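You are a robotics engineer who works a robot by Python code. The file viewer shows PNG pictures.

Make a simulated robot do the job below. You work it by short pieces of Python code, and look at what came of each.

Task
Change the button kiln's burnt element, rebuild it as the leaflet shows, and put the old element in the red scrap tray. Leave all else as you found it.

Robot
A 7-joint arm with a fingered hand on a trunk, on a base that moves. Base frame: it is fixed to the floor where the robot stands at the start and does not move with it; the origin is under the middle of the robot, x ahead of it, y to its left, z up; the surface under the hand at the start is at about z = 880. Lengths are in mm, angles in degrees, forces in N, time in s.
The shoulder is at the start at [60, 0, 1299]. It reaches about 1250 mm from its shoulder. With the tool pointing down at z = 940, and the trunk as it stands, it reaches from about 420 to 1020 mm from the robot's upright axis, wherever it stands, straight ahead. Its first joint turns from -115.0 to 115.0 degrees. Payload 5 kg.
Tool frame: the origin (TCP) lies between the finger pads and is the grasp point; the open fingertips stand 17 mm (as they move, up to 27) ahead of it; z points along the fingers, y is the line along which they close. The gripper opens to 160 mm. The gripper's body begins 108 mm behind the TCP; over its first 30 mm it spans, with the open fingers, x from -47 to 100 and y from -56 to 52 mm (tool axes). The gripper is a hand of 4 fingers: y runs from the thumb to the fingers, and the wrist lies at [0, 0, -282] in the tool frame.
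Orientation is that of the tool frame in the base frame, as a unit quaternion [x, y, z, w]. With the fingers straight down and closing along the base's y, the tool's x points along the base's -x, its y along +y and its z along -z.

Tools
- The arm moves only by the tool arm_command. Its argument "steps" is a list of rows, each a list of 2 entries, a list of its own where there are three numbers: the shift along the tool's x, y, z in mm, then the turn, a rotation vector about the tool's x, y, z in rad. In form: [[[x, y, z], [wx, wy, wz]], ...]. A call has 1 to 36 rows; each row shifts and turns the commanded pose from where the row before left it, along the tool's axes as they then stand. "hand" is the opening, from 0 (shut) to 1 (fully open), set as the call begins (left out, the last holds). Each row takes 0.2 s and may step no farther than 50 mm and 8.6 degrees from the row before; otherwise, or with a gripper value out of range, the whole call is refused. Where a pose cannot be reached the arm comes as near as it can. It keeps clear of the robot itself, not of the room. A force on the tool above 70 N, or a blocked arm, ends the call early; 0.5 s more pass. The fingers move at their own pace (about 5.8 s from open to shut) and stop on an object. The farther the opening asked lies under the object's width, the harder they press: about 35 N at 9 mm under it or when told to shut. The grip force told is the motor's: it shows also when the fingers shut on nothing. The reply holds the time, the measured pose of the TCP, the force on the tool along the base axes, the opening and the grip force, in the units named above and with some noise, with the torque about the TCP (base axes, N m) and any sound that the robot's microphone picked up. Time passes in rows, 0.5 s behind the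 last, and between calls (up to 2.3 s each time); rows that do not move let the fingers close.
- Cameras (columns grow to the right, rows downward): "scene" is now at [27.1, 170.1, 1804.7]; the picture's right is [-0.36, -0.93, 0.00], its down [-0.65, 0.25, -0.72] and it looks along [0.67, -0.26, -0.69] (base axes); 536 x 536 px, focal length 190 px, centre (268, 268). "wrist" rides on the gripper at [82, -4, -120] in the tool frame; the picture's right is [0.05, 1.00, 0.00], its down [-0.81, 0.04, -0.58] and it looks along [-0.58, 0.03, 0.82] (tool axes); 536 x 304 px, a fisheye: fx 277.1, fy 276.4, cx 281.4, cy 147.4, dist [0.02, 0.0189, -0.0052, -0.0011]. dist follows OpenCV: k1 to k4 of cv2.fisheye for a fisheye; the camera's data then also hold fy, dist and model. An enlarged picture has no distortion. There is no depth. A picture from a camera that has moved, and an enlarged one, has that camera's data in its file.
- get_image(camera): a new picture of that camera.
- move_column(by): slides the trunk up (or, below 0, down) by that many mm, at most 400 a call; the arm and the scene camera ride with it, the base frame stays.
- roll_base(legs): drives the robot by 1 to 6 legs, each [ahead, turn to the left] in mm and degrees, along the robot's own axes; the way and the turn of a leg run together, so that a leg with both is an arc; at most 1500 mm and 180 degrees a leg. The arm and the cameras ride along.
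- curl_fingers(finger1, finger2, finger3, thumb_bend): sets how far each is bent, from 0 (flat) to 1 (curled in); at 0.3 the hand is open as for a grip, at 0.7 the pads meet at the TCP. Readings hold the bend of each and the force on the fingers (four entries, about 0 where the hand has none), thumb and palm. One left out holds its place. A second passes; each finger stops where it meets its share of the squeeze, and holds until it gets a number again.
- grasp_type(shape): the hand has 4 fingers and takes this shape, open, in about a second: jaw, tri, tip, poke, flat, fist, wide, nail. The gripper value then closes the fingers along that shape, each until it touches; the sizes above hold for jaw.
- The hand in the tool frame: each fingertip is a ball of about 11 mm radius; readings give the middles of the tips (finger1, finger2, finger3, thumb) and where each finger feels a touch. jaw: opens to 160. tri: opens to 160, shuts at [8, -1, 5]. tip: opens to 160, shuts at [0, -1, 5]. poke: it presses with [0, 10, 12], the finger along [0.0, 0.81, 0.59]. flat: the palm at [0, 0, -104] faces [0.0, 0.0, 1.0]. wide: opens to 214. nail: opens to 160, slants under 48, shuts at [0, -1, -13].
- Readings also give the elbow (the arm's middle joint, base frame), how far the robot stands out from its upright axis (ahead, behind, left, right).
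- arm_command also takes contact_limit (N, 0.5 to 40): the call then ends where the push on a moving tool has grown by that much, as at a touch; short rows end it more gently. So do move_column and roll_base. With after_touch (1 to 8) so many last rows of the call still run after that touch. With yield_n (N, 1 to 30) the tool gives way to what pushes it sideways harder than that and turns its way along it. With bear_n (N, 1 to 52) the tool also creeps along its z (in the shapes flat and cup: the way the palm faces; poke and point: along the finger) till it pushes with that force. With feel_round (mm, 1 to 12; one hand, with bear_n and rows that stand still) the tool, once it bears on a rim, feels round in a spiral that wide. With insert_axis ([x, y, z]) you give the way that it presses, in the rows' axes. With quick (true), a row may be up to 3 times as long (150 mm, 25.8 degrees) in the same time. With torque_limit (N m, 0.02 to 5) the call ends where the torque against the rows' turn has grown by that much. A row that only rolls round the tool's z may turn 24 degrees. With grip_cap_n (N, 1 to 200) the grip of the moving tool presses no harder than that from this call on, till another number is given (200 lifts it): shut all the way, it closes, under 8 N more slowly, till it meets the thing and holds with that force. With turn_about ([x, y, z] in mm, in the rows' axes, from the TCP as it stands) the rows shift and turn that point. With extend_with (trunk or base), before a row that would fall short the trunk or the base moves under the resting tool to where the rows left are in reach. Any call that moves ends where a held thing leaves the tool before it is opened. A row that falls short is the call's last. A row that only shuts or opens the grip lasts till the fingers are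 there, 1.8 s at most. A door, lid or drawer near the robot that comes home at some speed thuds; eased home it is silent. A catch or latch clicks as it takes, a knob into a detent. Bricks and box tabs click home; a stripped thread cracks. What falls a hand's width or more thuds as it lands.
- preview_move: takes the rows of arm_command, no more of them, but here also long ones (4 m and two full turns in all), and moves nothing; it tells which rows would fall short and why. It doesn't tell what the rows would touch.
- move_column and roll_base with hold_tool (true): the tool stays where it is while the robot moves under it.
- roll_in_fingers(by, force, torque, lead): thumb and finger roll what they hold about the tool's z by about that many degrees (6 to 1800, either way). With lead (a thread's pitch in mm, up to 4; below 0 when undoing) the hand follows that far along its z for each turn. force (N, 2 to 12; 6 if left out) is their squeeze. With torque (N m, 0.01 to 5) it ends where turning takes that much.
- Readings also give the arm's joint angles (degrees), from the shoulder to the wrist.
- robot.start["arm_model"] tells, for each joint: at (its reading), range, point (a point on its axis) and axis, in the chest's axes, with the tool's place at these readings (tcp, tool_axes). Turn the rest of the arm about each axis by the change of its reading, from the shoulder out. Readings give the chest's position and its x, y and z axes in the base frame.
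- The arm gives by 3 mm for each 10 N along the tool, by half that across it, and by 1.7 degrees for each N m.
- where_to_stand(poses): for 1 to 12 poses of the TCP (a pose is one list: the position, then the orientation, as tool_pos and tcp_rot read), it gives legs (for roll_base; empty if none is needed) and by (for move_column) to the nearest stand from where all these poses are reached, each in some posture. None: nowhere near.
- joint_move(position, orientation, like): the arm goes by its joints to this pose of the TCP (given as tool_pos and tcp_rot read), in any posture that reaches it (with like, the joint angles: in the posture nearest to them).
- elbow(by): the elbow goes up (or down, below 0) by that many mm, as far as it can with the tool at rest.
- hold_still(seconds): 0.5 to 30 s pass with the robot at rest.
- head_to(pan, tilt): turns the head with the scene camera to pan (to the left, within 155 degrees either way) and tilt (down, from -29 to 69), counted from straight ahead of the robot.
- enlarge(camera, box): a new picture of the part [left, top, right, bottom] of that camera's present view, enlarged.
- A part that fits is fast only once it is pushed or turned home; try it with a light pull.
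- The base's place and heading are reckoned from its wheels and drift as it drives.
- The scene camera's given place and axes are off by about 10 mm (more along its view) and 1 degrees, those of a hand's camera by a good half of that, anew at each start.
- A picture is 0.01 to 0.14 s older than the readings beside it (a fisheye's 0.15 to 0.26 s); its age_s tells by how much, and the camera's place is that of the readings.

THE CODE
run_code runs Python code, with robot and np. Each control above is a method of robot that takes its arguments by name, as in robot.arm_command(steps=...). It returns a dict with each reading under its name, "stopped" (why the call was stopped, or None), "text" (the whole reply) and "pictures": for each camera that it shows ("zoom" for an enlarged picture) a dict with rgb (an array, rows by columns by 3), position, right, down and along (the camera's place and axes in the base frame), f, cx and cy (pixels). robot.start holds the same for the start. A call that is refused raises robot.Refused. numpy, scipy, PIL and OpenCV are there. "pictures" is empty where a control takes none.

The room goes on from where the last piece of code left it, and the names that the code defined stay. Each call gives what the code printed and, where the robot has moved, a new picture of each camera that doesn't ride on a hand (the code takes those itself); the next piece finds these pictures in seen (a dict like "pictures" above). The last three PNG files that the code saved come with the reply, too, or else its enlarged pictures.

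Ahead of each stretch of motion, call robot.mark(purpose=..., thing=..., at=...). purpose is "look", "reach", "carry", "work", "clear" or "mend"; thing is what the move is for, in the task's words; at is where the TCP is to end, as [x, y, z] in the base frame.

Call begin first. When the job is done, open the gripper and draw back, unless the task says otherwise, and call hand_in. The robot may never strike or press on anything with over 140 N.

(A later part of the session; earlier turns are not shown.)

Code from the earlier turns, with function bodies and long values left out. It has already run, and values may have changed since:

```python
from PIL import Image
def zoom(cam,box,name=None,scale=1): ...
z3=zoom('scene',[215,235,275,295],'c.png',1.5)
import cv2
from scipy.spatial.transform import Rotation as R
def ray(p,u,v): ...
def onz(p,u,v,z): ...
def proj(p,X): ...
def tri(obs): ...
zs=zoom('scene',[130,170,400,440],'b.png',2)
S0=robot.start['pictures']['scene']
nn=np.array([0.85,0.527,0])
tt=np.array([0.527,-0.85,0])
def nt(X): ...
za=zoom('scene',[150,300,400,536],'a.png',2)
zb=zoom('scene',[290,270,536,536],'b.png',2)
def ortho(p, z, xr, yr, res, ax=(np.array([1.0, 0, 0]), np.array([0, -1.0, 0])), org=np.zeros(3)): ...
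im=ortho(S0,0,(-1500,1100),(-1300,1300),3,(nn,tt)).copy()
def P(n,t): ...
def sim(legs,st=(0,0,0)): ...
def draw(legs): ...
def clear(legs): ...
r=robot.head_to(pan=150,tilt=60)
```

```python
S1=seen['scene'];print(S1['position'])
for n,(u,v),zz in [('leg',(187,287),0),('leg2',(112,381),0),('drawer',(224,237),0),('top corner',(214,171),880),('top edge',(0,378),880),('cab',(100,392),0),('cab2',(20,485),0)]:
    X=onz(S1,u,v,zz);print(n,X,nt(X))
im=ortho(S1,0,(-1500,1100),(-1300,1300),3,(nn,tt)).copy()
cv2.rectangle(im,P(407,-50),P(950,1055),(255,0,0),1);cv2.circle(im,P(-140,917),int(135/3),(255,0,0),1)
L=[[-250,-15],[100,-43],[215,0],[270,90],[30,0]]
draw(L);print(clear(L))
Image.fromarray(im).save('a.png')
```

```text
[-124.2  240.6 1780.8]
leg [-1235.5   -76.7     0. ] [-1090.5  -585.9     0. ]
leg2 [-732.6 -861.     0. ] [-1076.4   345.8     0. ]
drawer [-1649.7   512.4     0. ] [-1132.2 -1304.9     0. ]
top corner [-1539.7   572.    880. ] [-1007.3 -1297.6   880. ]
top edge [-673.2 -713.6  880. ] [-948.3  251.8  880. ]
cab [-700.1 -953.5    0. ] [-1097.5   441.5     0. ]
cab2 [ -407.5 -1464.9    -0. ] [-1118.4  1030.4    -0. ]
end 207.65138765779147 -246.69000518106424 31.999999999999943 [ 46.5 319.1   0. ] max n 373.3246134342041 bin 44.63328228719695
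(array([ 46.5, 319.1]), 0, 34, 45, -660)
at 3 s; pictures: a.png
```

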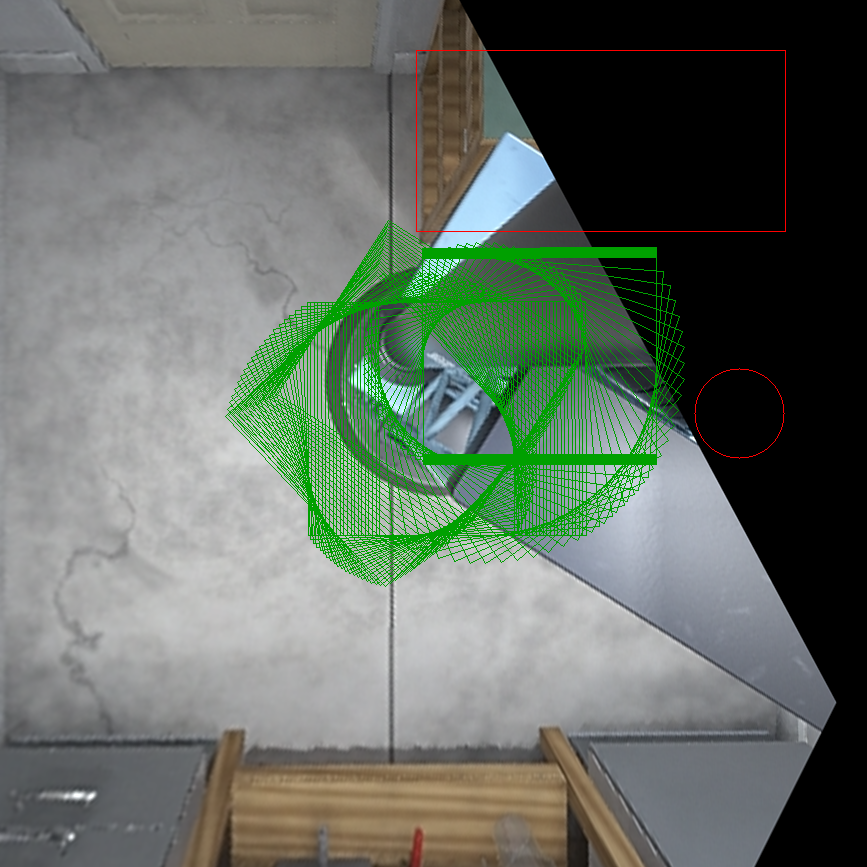

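```python
zc=zoom('scene',[180,340,340,500],'a.png',1.8)
for zz in (150,250,350):
    print(zz,[np.hypot(*onz(S1,u,v,zz)[:2]).round() for u,v in [(206,388),(225,368),(245,362),(270,370),(287,395),(289,420)]])
```

```text
150 [np.float64(345.0), np.float64(343.0), np.float64(334.0), np.float64(321.0), np.float64(307.0), np.float64(289.0)]
250 [np.float64(323.0), np.float64(329.0), np.float64(327.0), np.float64(318.0), np.float64(302.0), np.float64(280.0)]
350 [np.float64(302.0), np.float64(317.0), np.float64(320.0), np.float64(315.0), np.float64(297.0), np.float64(271.0)]
at 3 s; pictures: a.png
```

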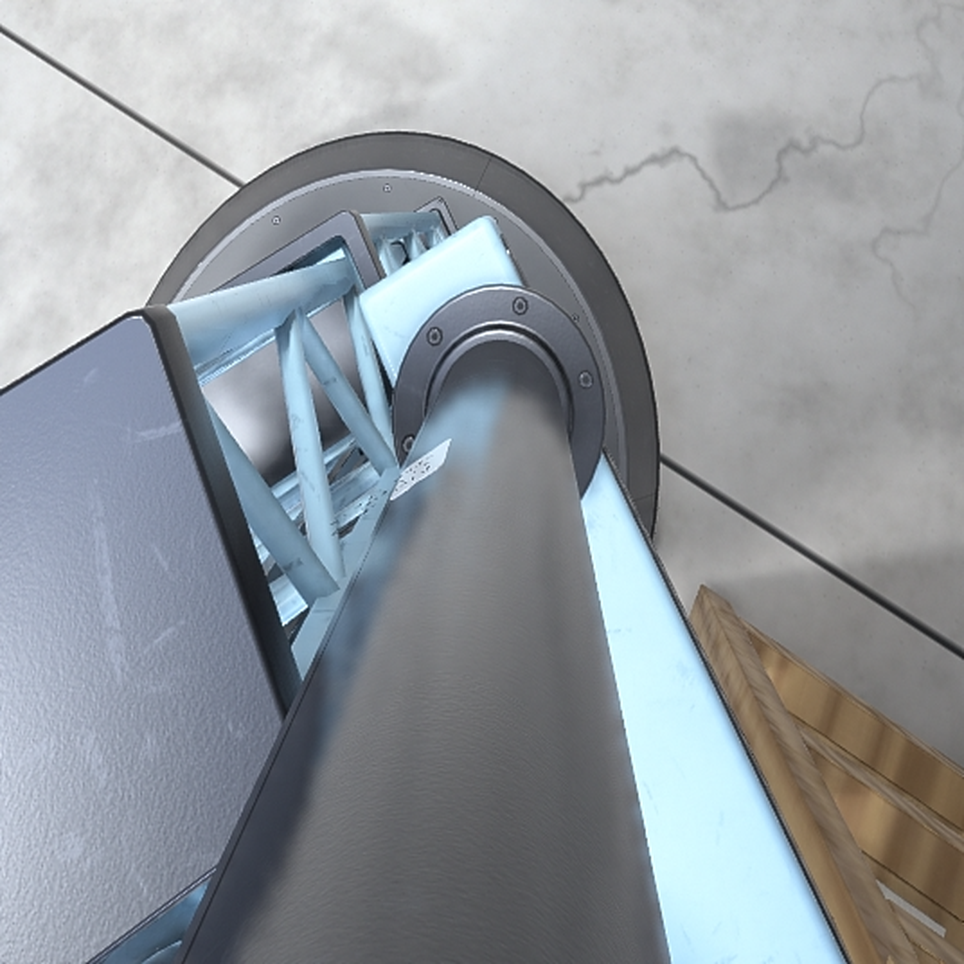

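```python
robot.mark(purpose='reach',thing='button kiln',at=[665,140,1290])
r=robot.head_to(pan=-15,tilt=52)
r=robot.move_column(by=120);print(r['stopped'],r['tool_pos'])
r=robot.roll_base(legs=[[0,-58],[370,0],[40,80]]);print(r['text'])
```

```text
None [577.6, 271.5, 1290.2]
t: 16.8
tool_pos: [695.3, 128.0, 1289.6]
tcp_rot: [-0.173, 0.985, -0.001, 0.0]
contact_force: [-1.0, -0.4, 0.0]
wrist_torque: [-0.02, -0.02, 0.0]
grip_width: 160.2
grasp_force: 0.0
shape: jaw
bend: [0.3, 0.3, 0.3, 0.3]
finger forces: [0.0, 0.0, 0.0, 0.0, 0.0, 0.0]
fingertips: [[30.0, 89.7, 6.3], [-0.1, 90.2, 6.5], [-29.8, 90.2, 6.4], [0.5, -92.3, 4.4]]
joint angles: [1.7, 26.1, 36.3, 112.8, -20.7, 47.6, -44.0]
elbow: [529.7, -202.6, 1852.2]
trunk travel left (down, up): [-774.0, 216.0]
robot x, y, heading: [240.8, -325.0, 19.9]
stands out: [646.0, 310.0, 374.0, 350.0]
chest position: [243.1, -324.6, 1420.3]
chest axes: [[0.9405, 0.3399, 0.0001], [-0.3399, 0.9405, -0.0003], [-0.0002, 0.0002, 1.0]]
head pan, tilt: [-15.1, 52.0]
at 17 s; pictures: scene
```

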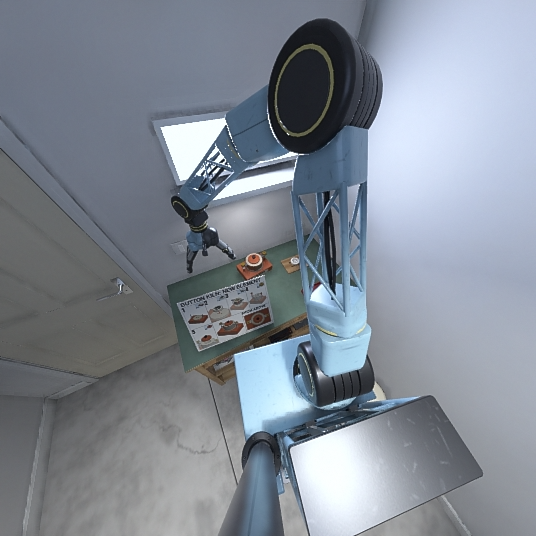

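```python
S2=seen['scene']
zk=zoom('scene',[230,238,305,313],'a.png',2)
zt=zoom('scene',[160,215,340,395],'b.png',2)
w1=robot.get_image(camera='wrist')['pictures']['wrist']
Image.fromarray(w1['rgb']).resize((1072,608),Image.LANCZOS).save('w.png')
print(zk['position'])
```

```text
[ 202.2 -146.3 1911.7]
at 17 s; pictures: a.png, b.png, w.png
```

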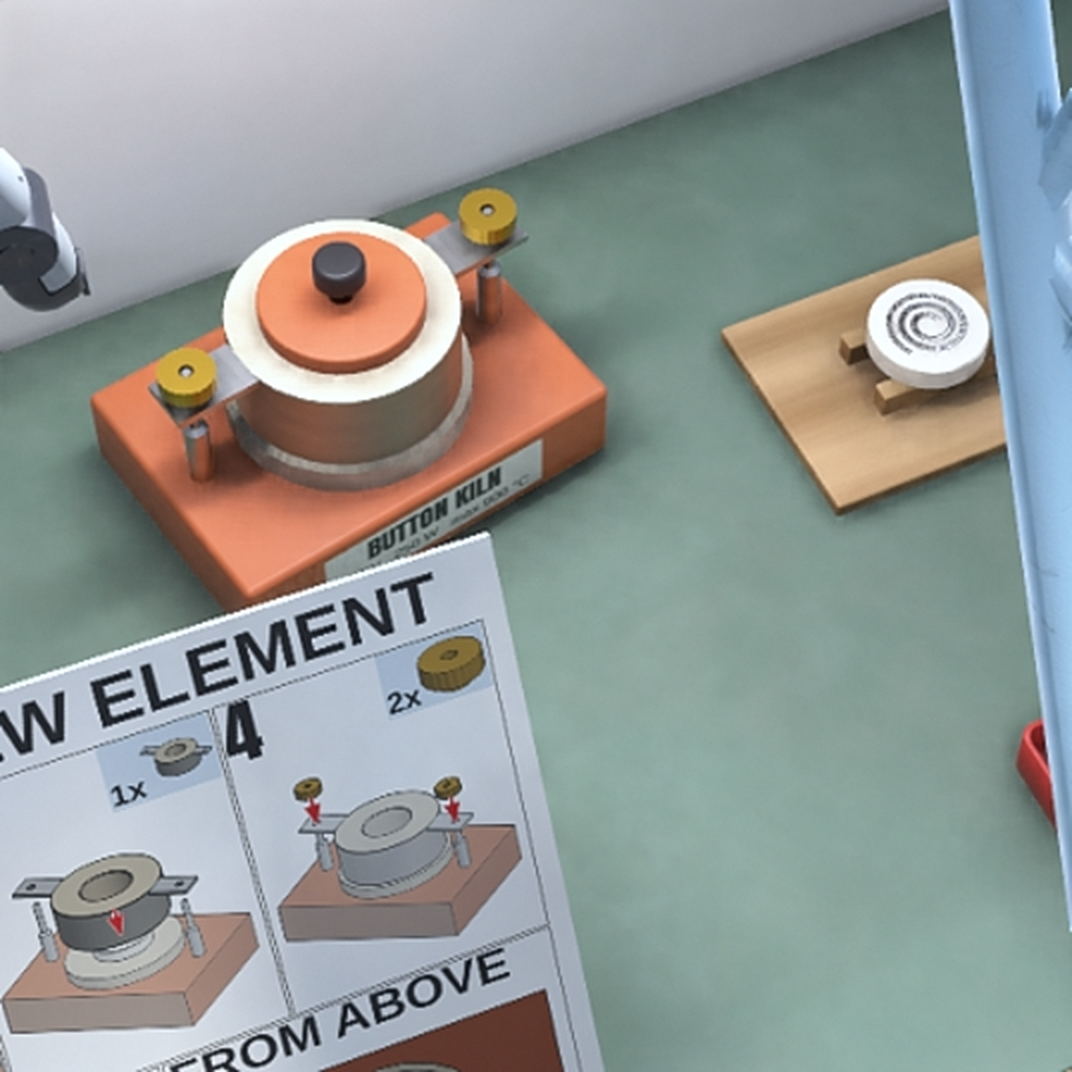

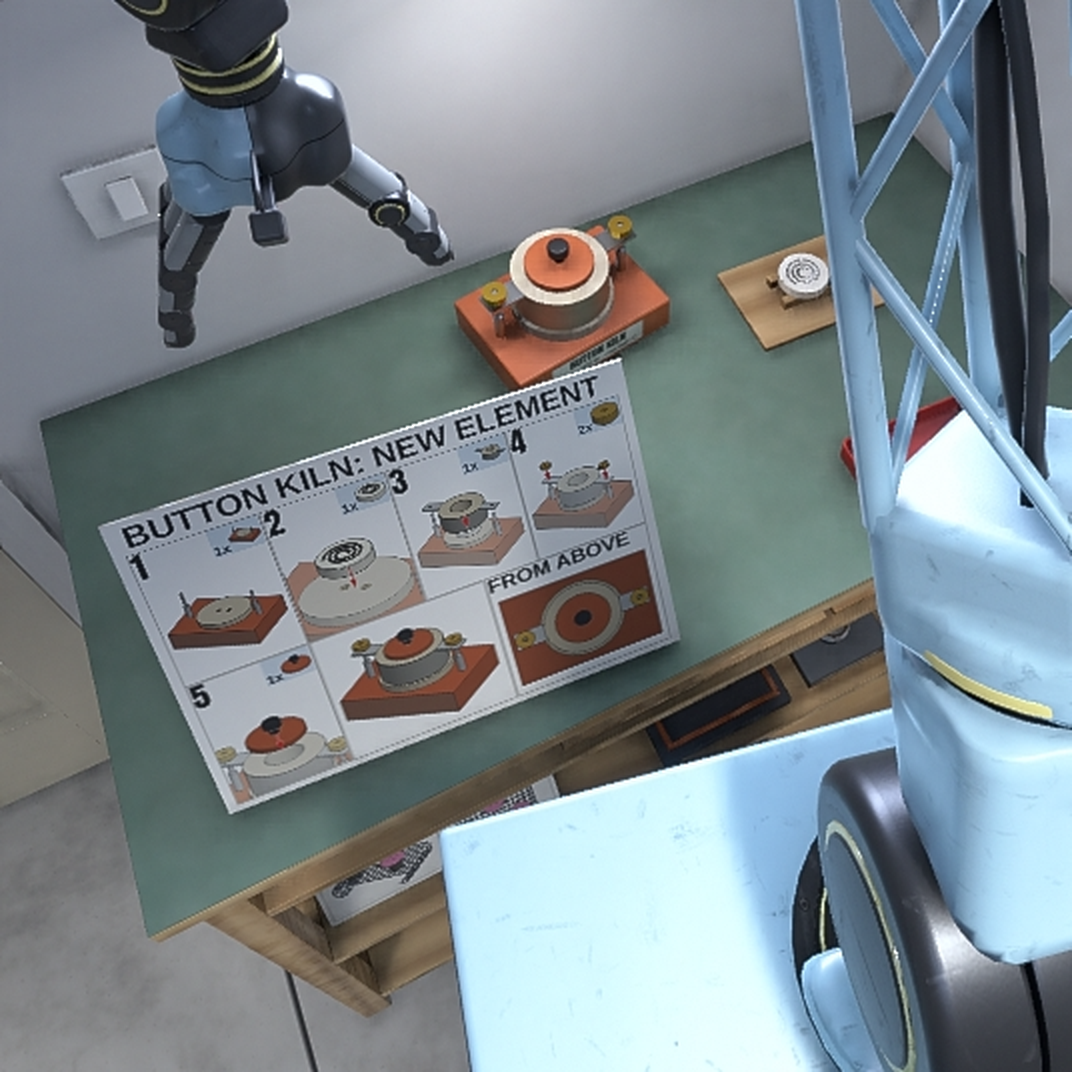

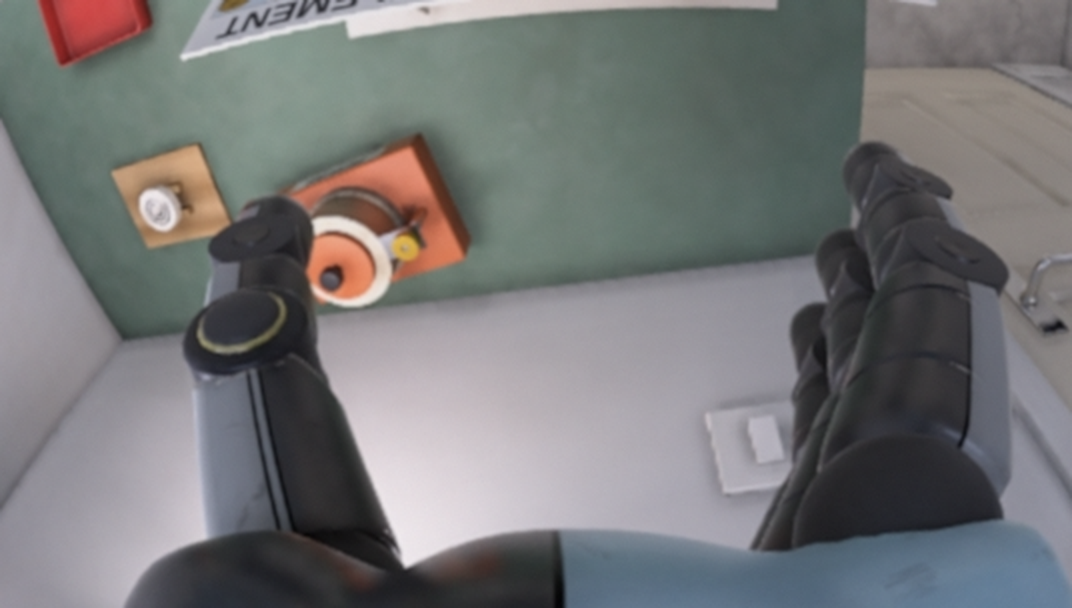

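```python
zw1=zoom('wrist',[130,55,250,175],'a.png',2)
zw2=zoom('wrist',[30,10,160,140],'b.png',2)
zs2=zoom('scene',[140,100,340,300],'c.png',2)
```

```text
at 17 s; pictures: a.png, b.png, c.png
```

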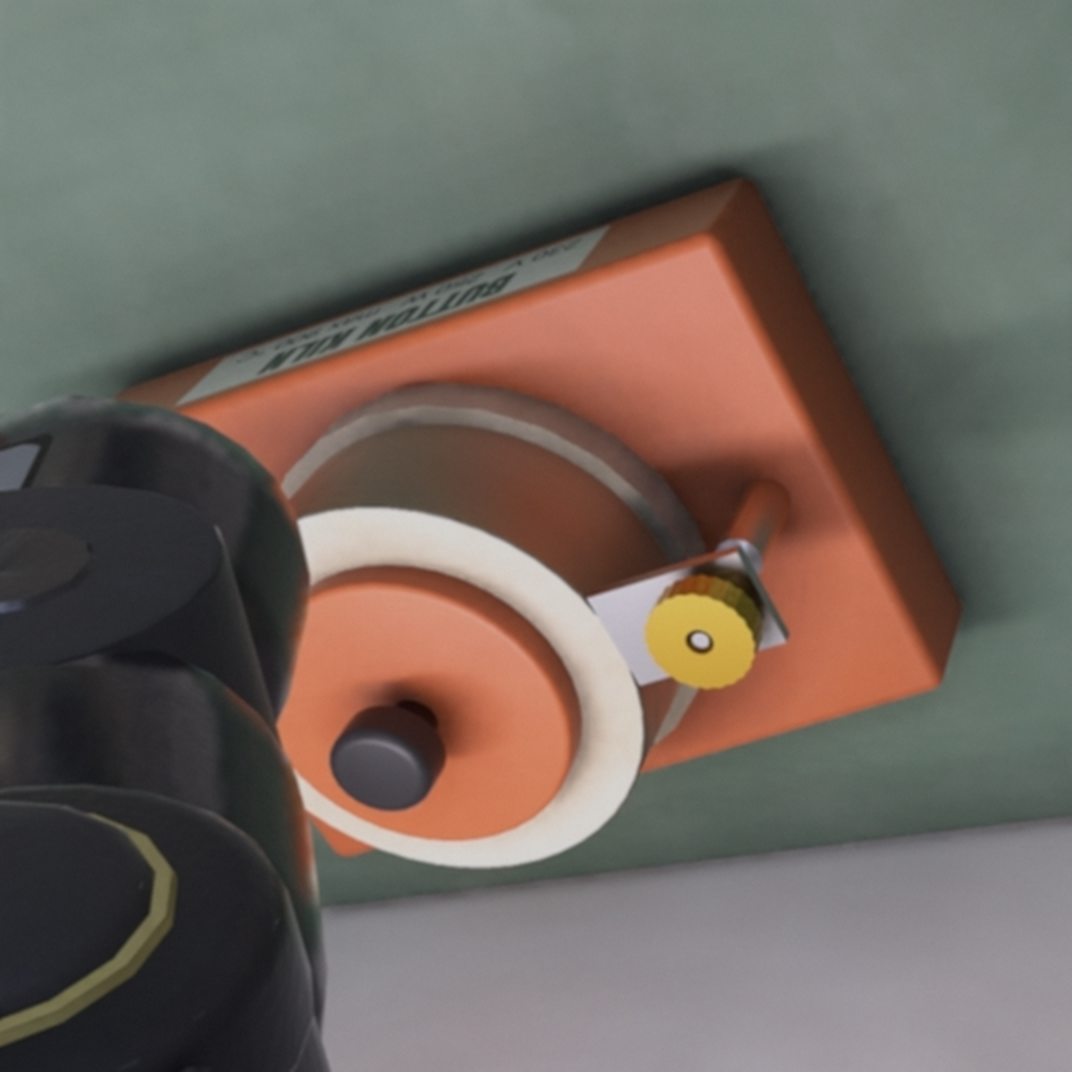

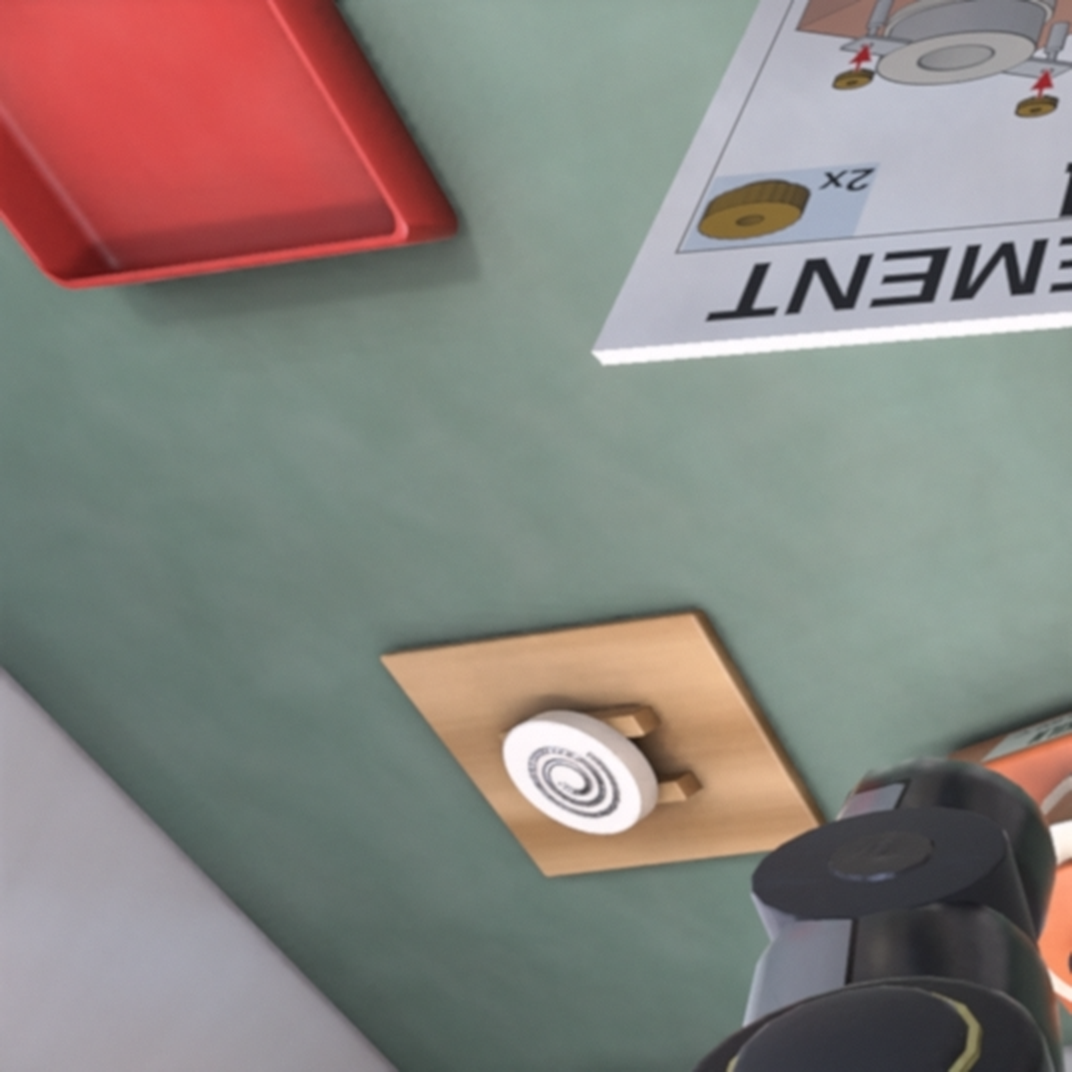

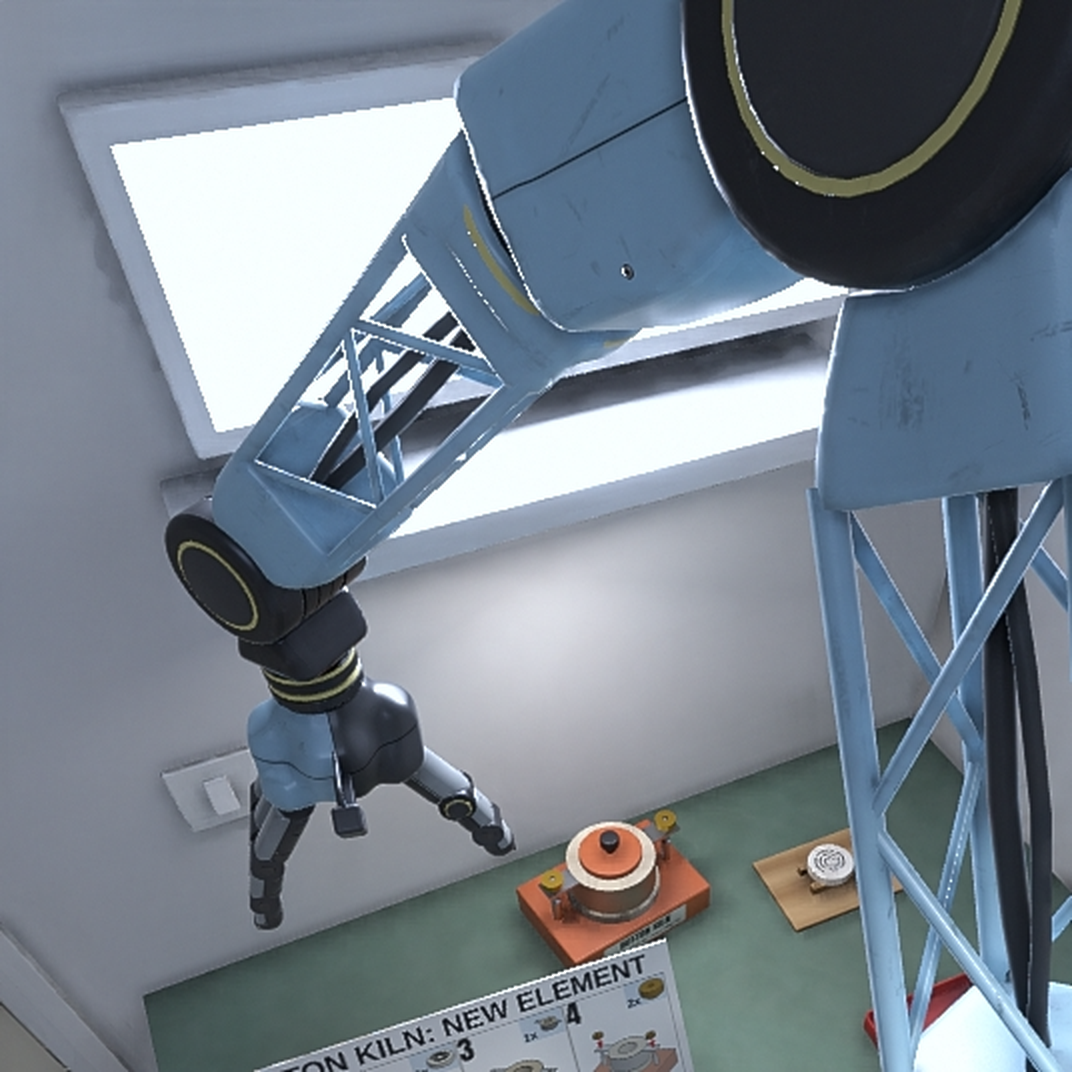

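```python
def T(name,*obs):
    X,res=tri([(p,u/k,v/k) for p,u,v,k in obs]);print(name,X,'nt',nt(X)[:2],res);return X
T('nutL',(zk,185,371,2),(zw1,700,640,2))
T('nutL 3',(zk,185,371,2),(z3,234,396,1.5))
T('knob',(zk,338,262,2),(zw1,382,768,2))
T('kiln FL top',(zk,247,594,2),(zw1,711,236,2))
T('kiln BL top',(zk,92,399,2),(zw1,941,684,2))
T('board FL',(zk,839,508,2),(zw2,695,613,2))
T('leaf TR',(zk,489,533,2),(zw2,600,362,2))
T('elem',(zk,929,322,2),(zw2,573,777,2))
for n,p,u,v,zz in [('kiln FL bot',zw1,746,178,880),('kiln BL bot',zw1,962,606,880),('wall',zw1,1070,817,880),('wall',zw1,330,906,880),('board FL',zw2,695,613,886),('board FR',zw2,381,656,886),('board BR',zw2,548,877,886),('tray BL',zw2,458,232,880),('wall',zt,41,421,880),('wall',zt,893,113,880),('front',zt,150,936,880),('front',zt,870,580,880)]:
    X=onz(p,u/2,v/2,zz);print(n,X,nt(X))
def onn(p,u,v,n):
    o,d=ray(p,u,v);return o+d*(n-o@nn)/(d@nn)
for n in (950,):
    print('sill back left',nt(onn(zs2,162/2,483/2,n)), nt(onn(zs,98/2,103/2,n)))
zs_=onn(zs2,162/2,483/2,950)[2]
print('sill front',nt(onz(zs2,390/2,540/2,zs_)),nt(onz(zs2,818/2,427/2,zs_)))
```

```text
nutL [ 881.9   62.3 1043. ] nt [782.4 411.8] [12. 12.]
nutL 3 [ 924.3   67.  1002.2] nt [820.9 430.1] [4.4 4.4]
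knob [ 951.1    6.3 1033.5] nt [811.7 495.9] [14. 14.]
kiln FL top [822.7  34.7 977.2] nt [717.6 404.1] [9.5 9.5]
kiln BL top [901.7 112.1 996.6] nt [825.5 379.9] [11.5 11.5]
board FL [ 939.6 -217.3  898.4] nt [684.1 679.9] [13.7 13.7]
leaf TR [ 737.6  -79.6 1150.5] nt [585.  456.4] [8.8 8.8]
elem [1033.9 -258.1  919.5] nt [742.8 764.3] [16. 16.]
kiln FL bot [838.7  32.1 880. ] [729.8 414.7 880. ]
kiln BL bot [937.  120.2 880. ] [859.8 391.7 880. ]
wall [995.9 173.5 880. ] [937.9 377.4 880. ]
wall [1120.8  -33.6  880. ] [935.  619.2 880. ]
board FL [ 931.6 -216.9  886. ] [677.6 675.3 886. ]
board FR [1007.6 -347.9  886. ] [673.1 826.7 886. ]
board BR [1106.6 -289.6  886. ] [788.  829.4 886. ]
tray BL [ 812.9 -298.2  880. ] [533.8 681.9 880. ]
wall [807.2 556.7 880. ] [979.5 -47.7 880. ]
wall [1379.  -385.8  880. ] [ 968.8 1054.6  880. ]
front [336.  265.9 880. ] [425.8 -49.  880. ]
front [ 696.6 -328.1  880. ] [419.2 646.  880. ]
sill back left [ 950.   205.  1484.1] [ 950.   200.8 1478.7]
sill front [ 792.3  341.5 1484.1] [ 791.1  710.3 1484.1]
at 17 s; pictures: none, as the robot has not moved
```

```python
LAST=r
def W(n,t,z): return nn*n+tt*t+np.array([0,0,z])
def Ryaw(a):
    # tool pointing down, tool x along base azimuth a (deg)
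    c,s_=np.cos(np.radians(a)),np.sin(np.radians(a))
    x=np.array([c,s_,0]);z=np.array([0,0,-1.]);return R.from_matrix(np.stack([x,np.cross(z,x),z],1))
def pose(): return np.array(LAST['tool_pos'],float),R.from_quat(LAST['tcp_rot'])
def yaw_now():
    x=pose()[1].apply([1,0,0]);return np.degrees(np.arctan2(x[1],x[0]))
def rows_for(wps,step=35,ang=7,start=None,smooth=0):
    p,Q=start if start else pose()
    pts=[p];Qs=[Q]
    for w in wps:
        p1=np.array(w[0],float);Q1=Qs[-1] if w[1] is None else (w[1] if isinstance(w[1],R) else Ryaw(w[1]))
        st=w[2] if len(w)>2 else step
        p0,Q0=pts[-1],Qs[-1];rv=(Q0.inv()*Q1).as_rotvec()
        n=int(max(1,np.ceil(np.linalg.norm(p1-p0)/st-1e-6),np.ceil(np.degrees(np.linalg.norm(rv))/ang)))
        for i in range(1,n+1):
            pts.append(p0+(p1-p0)*i/n);Qs.append(Q0*R.from_rotvec(rv*i/n))
    pts=np.array(pts)
    for _ in range(smooth): pts[1:-1]=0.25*pts[:-2]+0.5*pts[1:-1]+0.25*pts[2:]
    return [[Qs[i].inv().apply(pts[i+1]-pts[i]).tolist(),(Qs[i].inv()*Qs[i+1]).as_rotvec().tolist()] for i in range(len(pts)-1)]
Z0=[[0,0,0],[0,0,0]]
def rep(r,full=False):
    global LAST
    LAST=r
    p=np.array(r['tool_pos'])
    print('t',r['t'],'stop',r['stopped'],'| pos',p,'nt',nt(p)[:2],'yaw %.1f'%yaw_now(),'F',r['contact_force'],'M',r['wrist_torque'],'w',r['grip_width'],'g',r['grasp_force'],'ff',r['finger forces'])
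    if full: print(r['text'])
    return r
def go(wps,step=35,ang=7,smooth=0,wait=0,full=False,**kw):
    rows=rows_for(wps,step,ang,smooth=smooth)+[Z0]*wait
    return rep(robot.arm_command(steps=rows,**kw),full)
def wpic(name=None,k=2):
    p=robot.get_image(camera='wrist')['pictures']['wrist']
    if name: Image.fromarray(p['rgb']).resize((536*k,304*k),Image.LANCZOS).save(name)
    return p
print(yaw_now())
print(robot.preview_move(steps=rows_for([(W(660,480,1290),250),(W(670,560,1290),310)]))['text'])
a=onz(zk,185/2,371/2,1002);b=onz(zk,487/2,210/2,1002);print(a,b,np.linalg.norm(a-b),np.degrees(np.arctan2(*(b-a)[1::-1])))
```

```text
-160.0769863241484
every row is in reach
fingertips at the last pose, as now bent (base frame): [[815.0, -205.0, 1284.0], [795.0, -182.0, 1284.0], [776.0, -159.0, 1284.0], [935.0, -65.0, 1286.0]]
[ 929.2   70.  1002. ] [1034.1  -51.2 1002. ] 160.27457594727764 -49.12012616369623
at 17 s; pictures: scene
```

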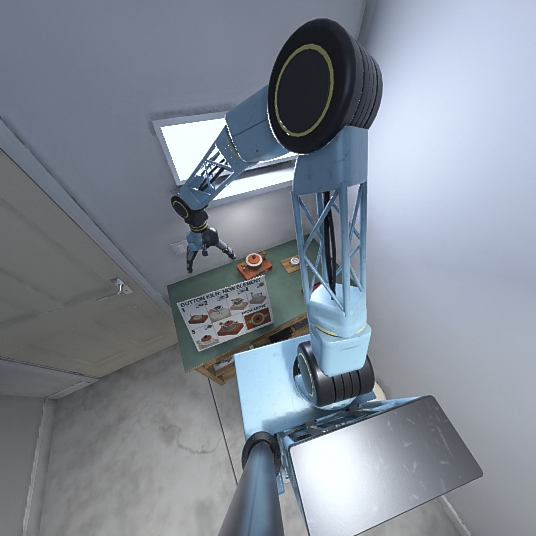

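```python
robot.mark(purpose='reach',thing='kiln lid',at=W(665,585,1250).tolist())
rep(robot.grasp_type(shape='tip'),True)
go([(W(660,480,1270),235)],hand=0.55)
w2=wpic('w.png')
zw3=zoom('wrist',[170,0,420,220],'a.png',2)
```

```text
t 17.7 stop None | pos [ 695.8  127.6 1289.5] nt [658.7 258.2] yaw -160.2 F [1.2, 0.2, 0.0] M [-0.02, 0.04, 0.01] w 160.2 g 0.1 ff [0.0, 0.1, 0.0, 0.0, 0.1, 0.1]
t: 17.7
tool_pos: [695.8, 127.6, 1289.5]
tcp_rot: [-0.172, 0.985, 0.0, 0.0]
contact_force: [1.2, 0.2, 0.0]
wrist_torque: [-0.02, 0.04, 0.01]
grip_width: 160.2
grasp_force: 0.1
shape: tip
bend: [0.03, 0.3, 0.04, 0.25]
finger forces: [0.0, 0.1, 0.0, 0.0, 0.1, 0.1]
fingertips: [[29.9, 122.9, -14.1], [-0.1, 90.2, 6.5], [-30.2, 122.9, -14.0], [-0.1, -92.6, 4.1]]
joint angles: [1.7, 26.1, 36.4, 112.8, -20.7, 47.6, -44.0]
elbow: [531.8, -200.9, 1854.5]
trunk travel left (down, up): [-774.0, 216.0]
robot x, y, heading: [240.8, -325.0, 19.8]
stands out: [646.0, 310.0, 410.0, 350.0]
chest position: [243.3, -324.7, 1420.3]
chest axes: [[0.9407, 0.3392, -0.0001], [-0.3392, 0.9407, -0.0002], [0.0, 0.0002, 1.0]]
head pan, tilt: [-15.1, 52.0]
t 19.7 stop None | pos [ 812.8  -59.2 1269.8] nt [659.7 478.7] yaw -125.0 F [-0.8, 0.8, -0.3] M [-0.06, -0.05, -0.01] w 88.8 g 0.1 ff [0.0, 0.0, 0.0, 0.1, 0.1, 0.1]
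at 20 s; pictures: scene, w.png, a.png
```

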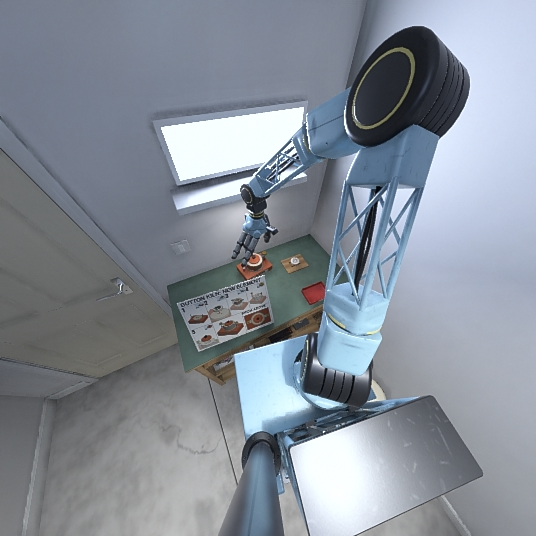

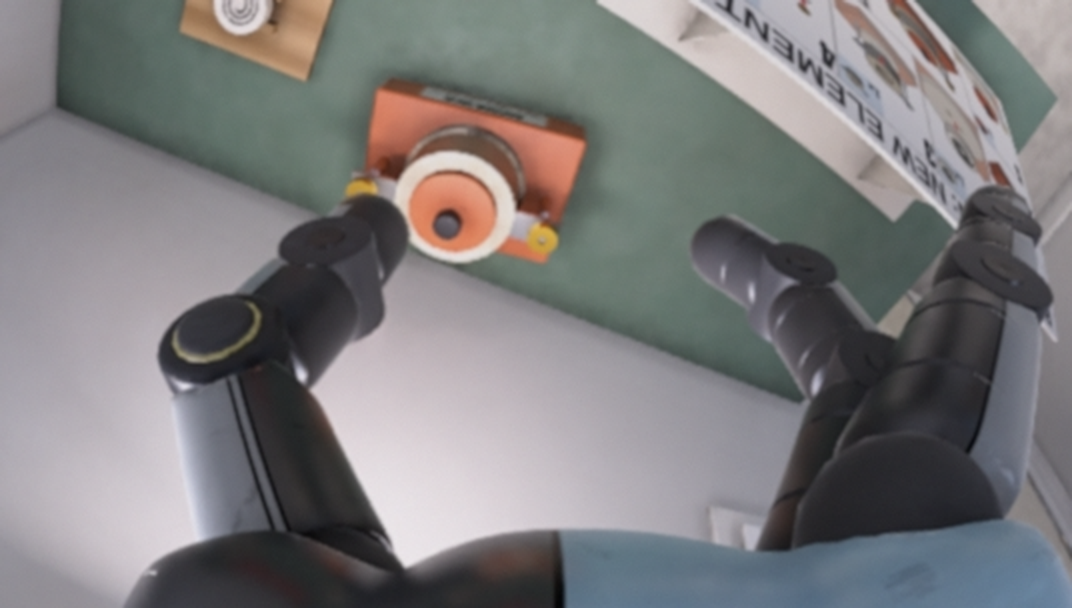

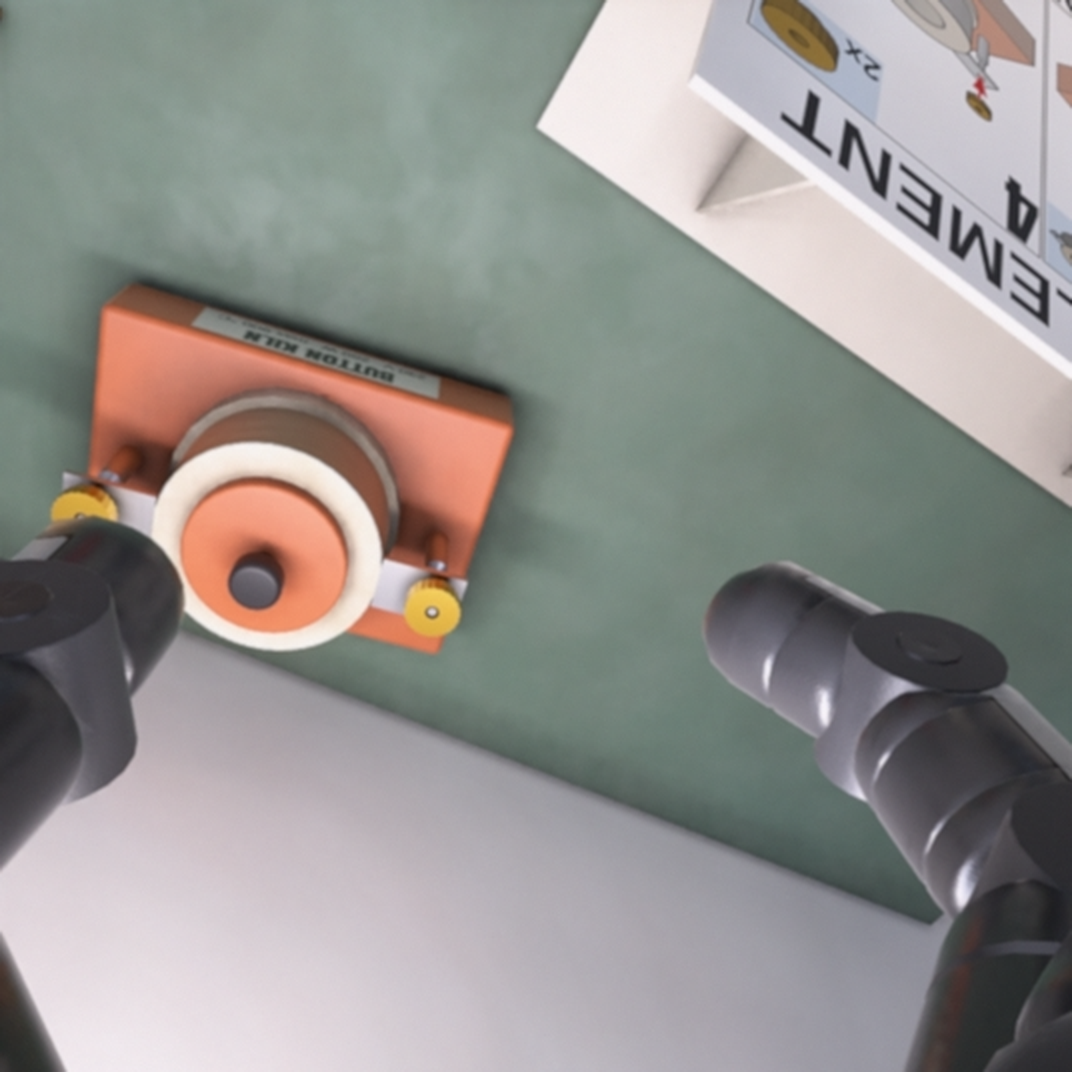

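```python
zw4=zoom('wrist',[165,25,305,145],'a.png',2)
zw5=zoom('wrist',[80,0,180,60],'b.png',2)
zs3=zoom('scene',[155,160,335,340],'c.png',2)
R2=LAST
```

```text
at 20 s; pictures: a.png, b.png, c.png
```

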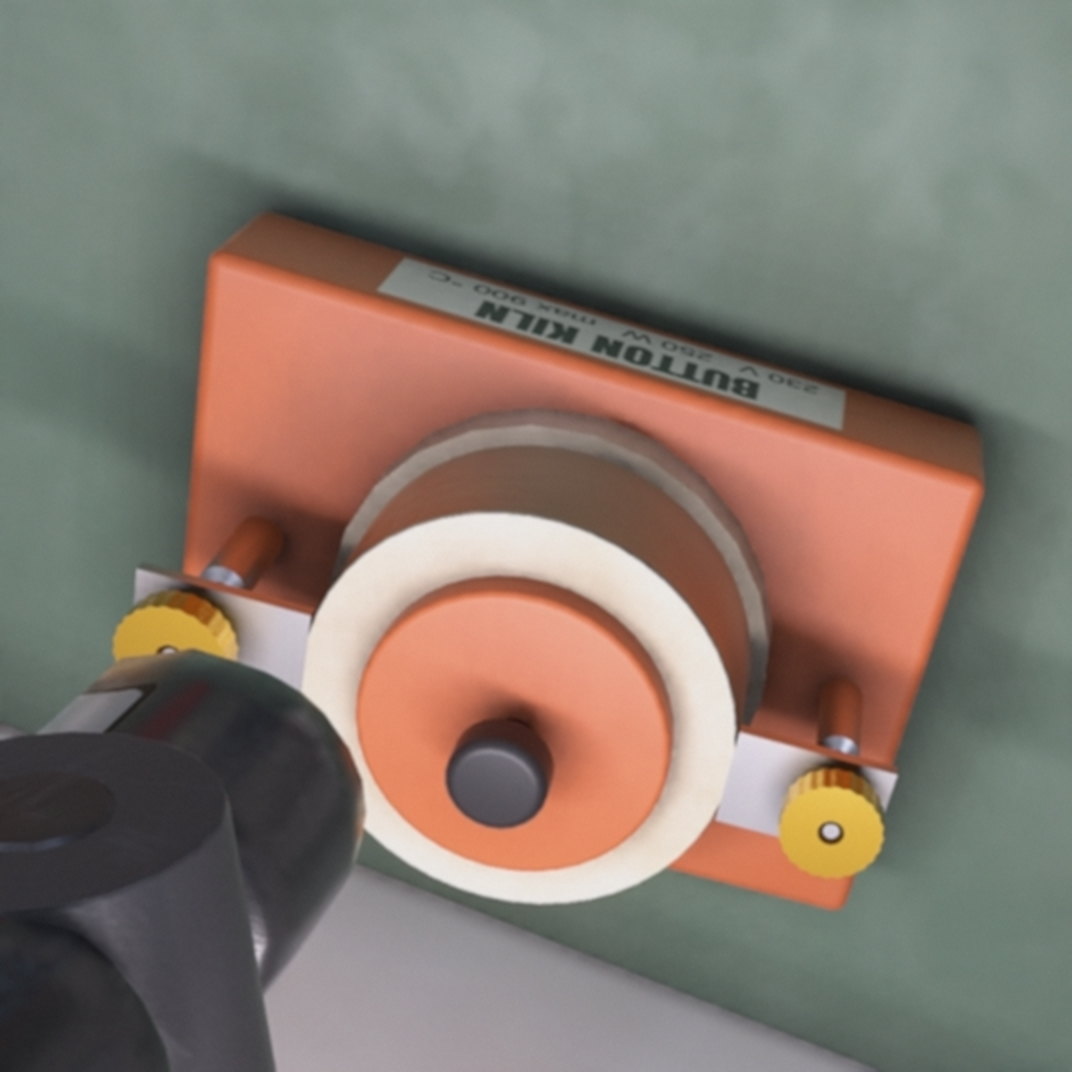

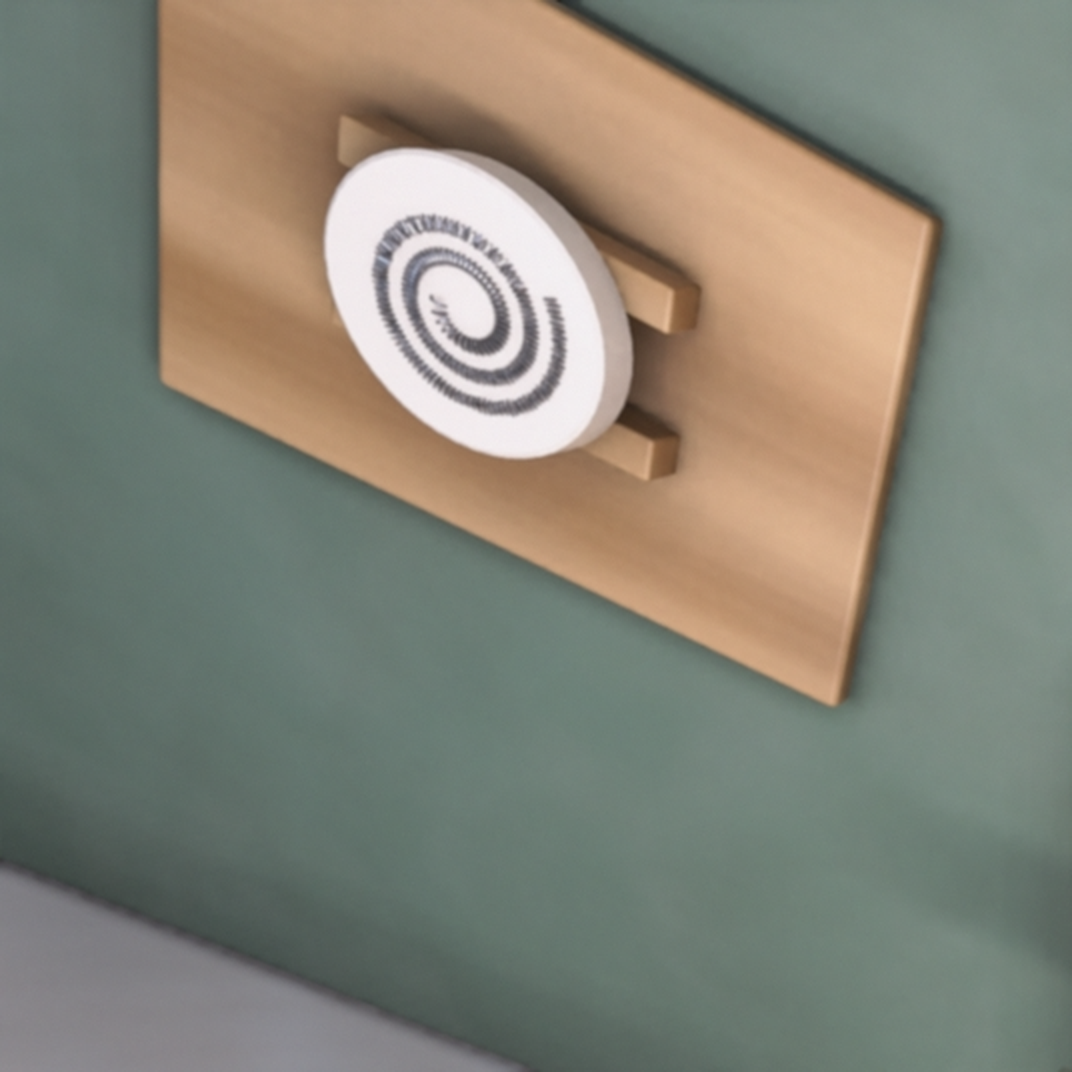

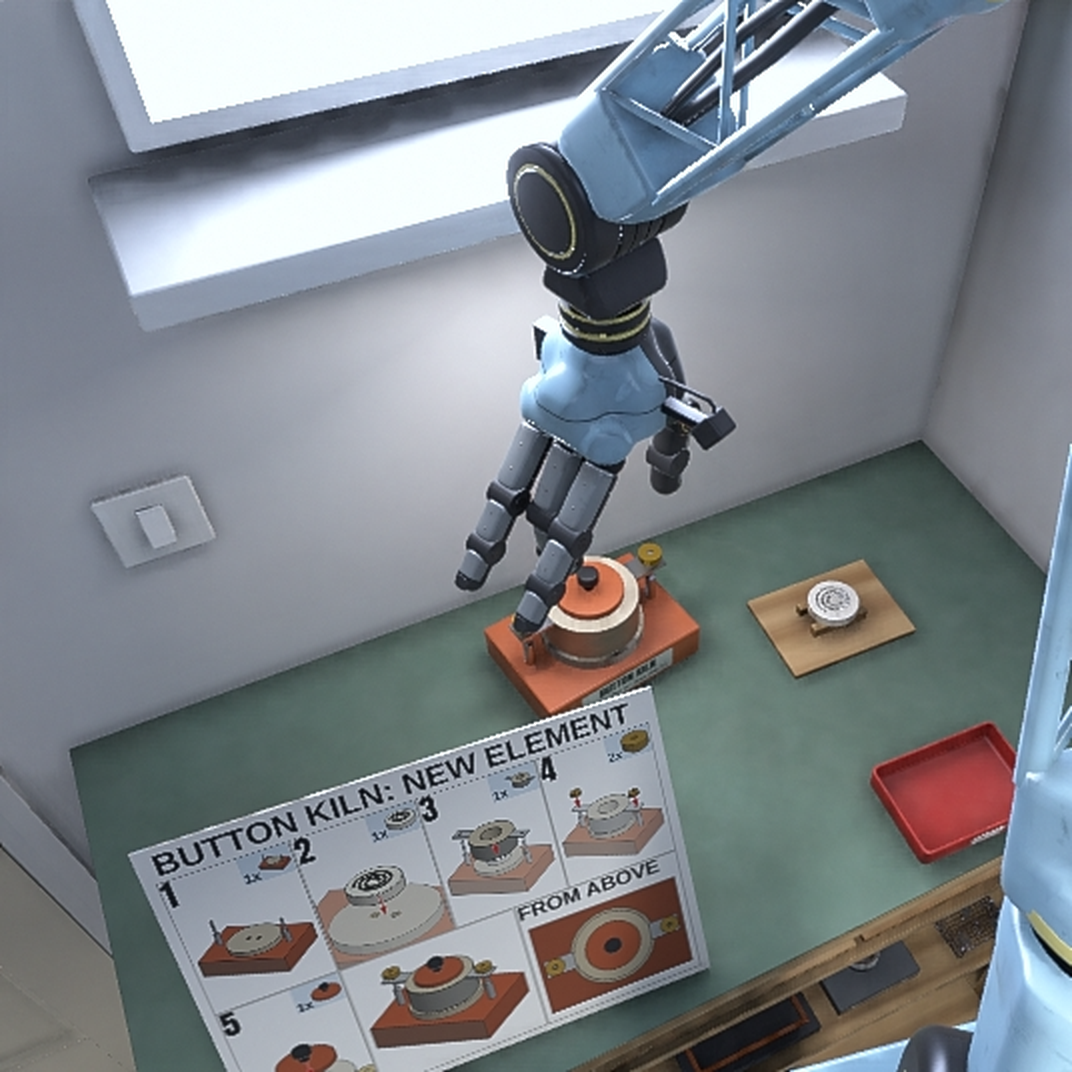

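```python
go([(W(675,585,1245),310)],hand=0.3,full=True)
R3=LAST
w3=wpic('w.png')
```

```text
t 22.6 stop None | pos [ 882.5 -142.  1243.9] nt [675.3 585.8] yaw -49.9 F [0.2, -0.1, 0.9] M [-0.02, -0.02, 0.01] w 48.2 g 0.0 ff [0.1, 0.0, 0.1, 0.0, 0.0, 0.0]
t: 22.6
tool_pos: [882.5, -142.0, 1243.9]
tcp_rot: [0.907, -0.422, 0.0, 0.001]
contact_force: [0.2, -0.1, 0.9]
wrist_torque: [-0.02, -0.02, 0.01]
grip_width: 48.2
grasp_force: 0.0
shape: tip
bend: [0.02, 0.58, 0.01, 0.58]
finger forces: [0.1, 0.0, 0.1, 0.0, 0.0, 0.0]
fingertips: [[29.5, 124.5, -14.8], [-0.1, 34.2, 6.3], [-30.1, 124.3, -14.6], [-1.2, -37.5, 4.2]]
joint angles: [47.7, 41.9, 58.4, 111.2, -44.9, 53.5, -166.8]
elbow: [624.9, -434.5, 1778.0]
joints allow a turn about the tool's z of: [360.0, -20.0]
trunk travel left (down, up): [-774.0, 216.0]
robot x, y, heading: [240.8, -325.0, 19.8]
stands out: [749.0, 310.0, 350.0, 350.0]
chest position: [244.2, -323.2, 1418.8]
chest axes: [[0.9407, 0.3393, 0.0], [-0.3393, 0.9407, -0.0004], [-0.0001, 0.0004, 1.0]]
head pan, tilt: [-15.1, 52.0]
at 23 s; pictures: scene, w.png
```

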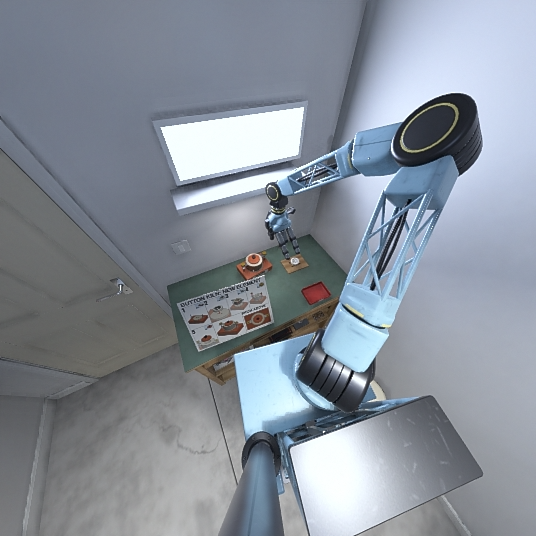

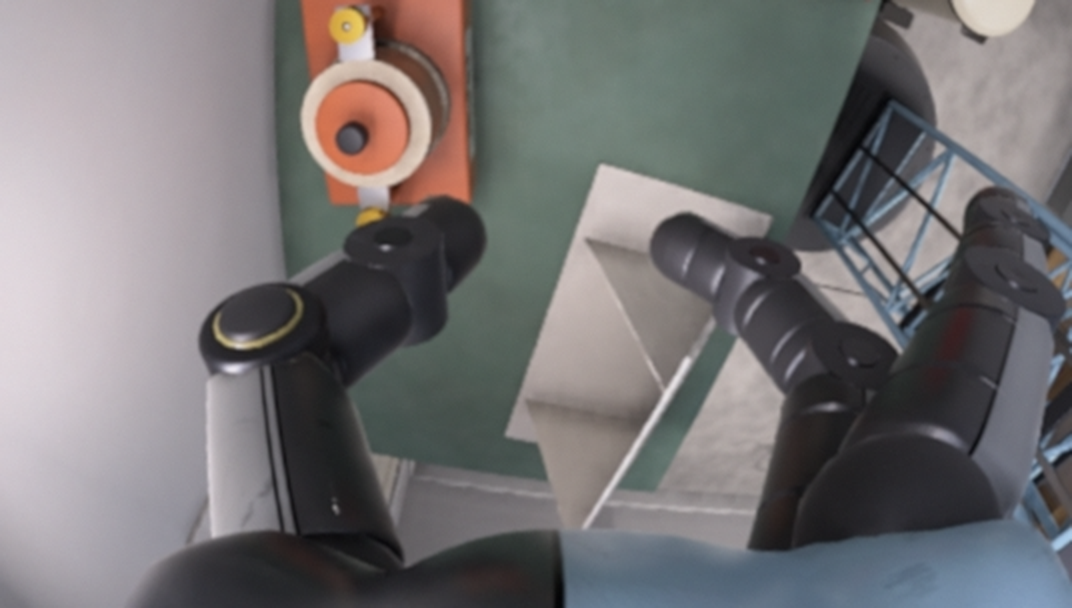

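```python
zw6=zoom('wrist',[130,0,255,125],'a.png',2)
zw7=zoom('wrist',[220,60,420,270],'b.png',2)
zs4=zoom('scene',[228,230,338,340],'c.png',2)
```

```text
at 23 s; pictures: a.png, b.png, c.png
```

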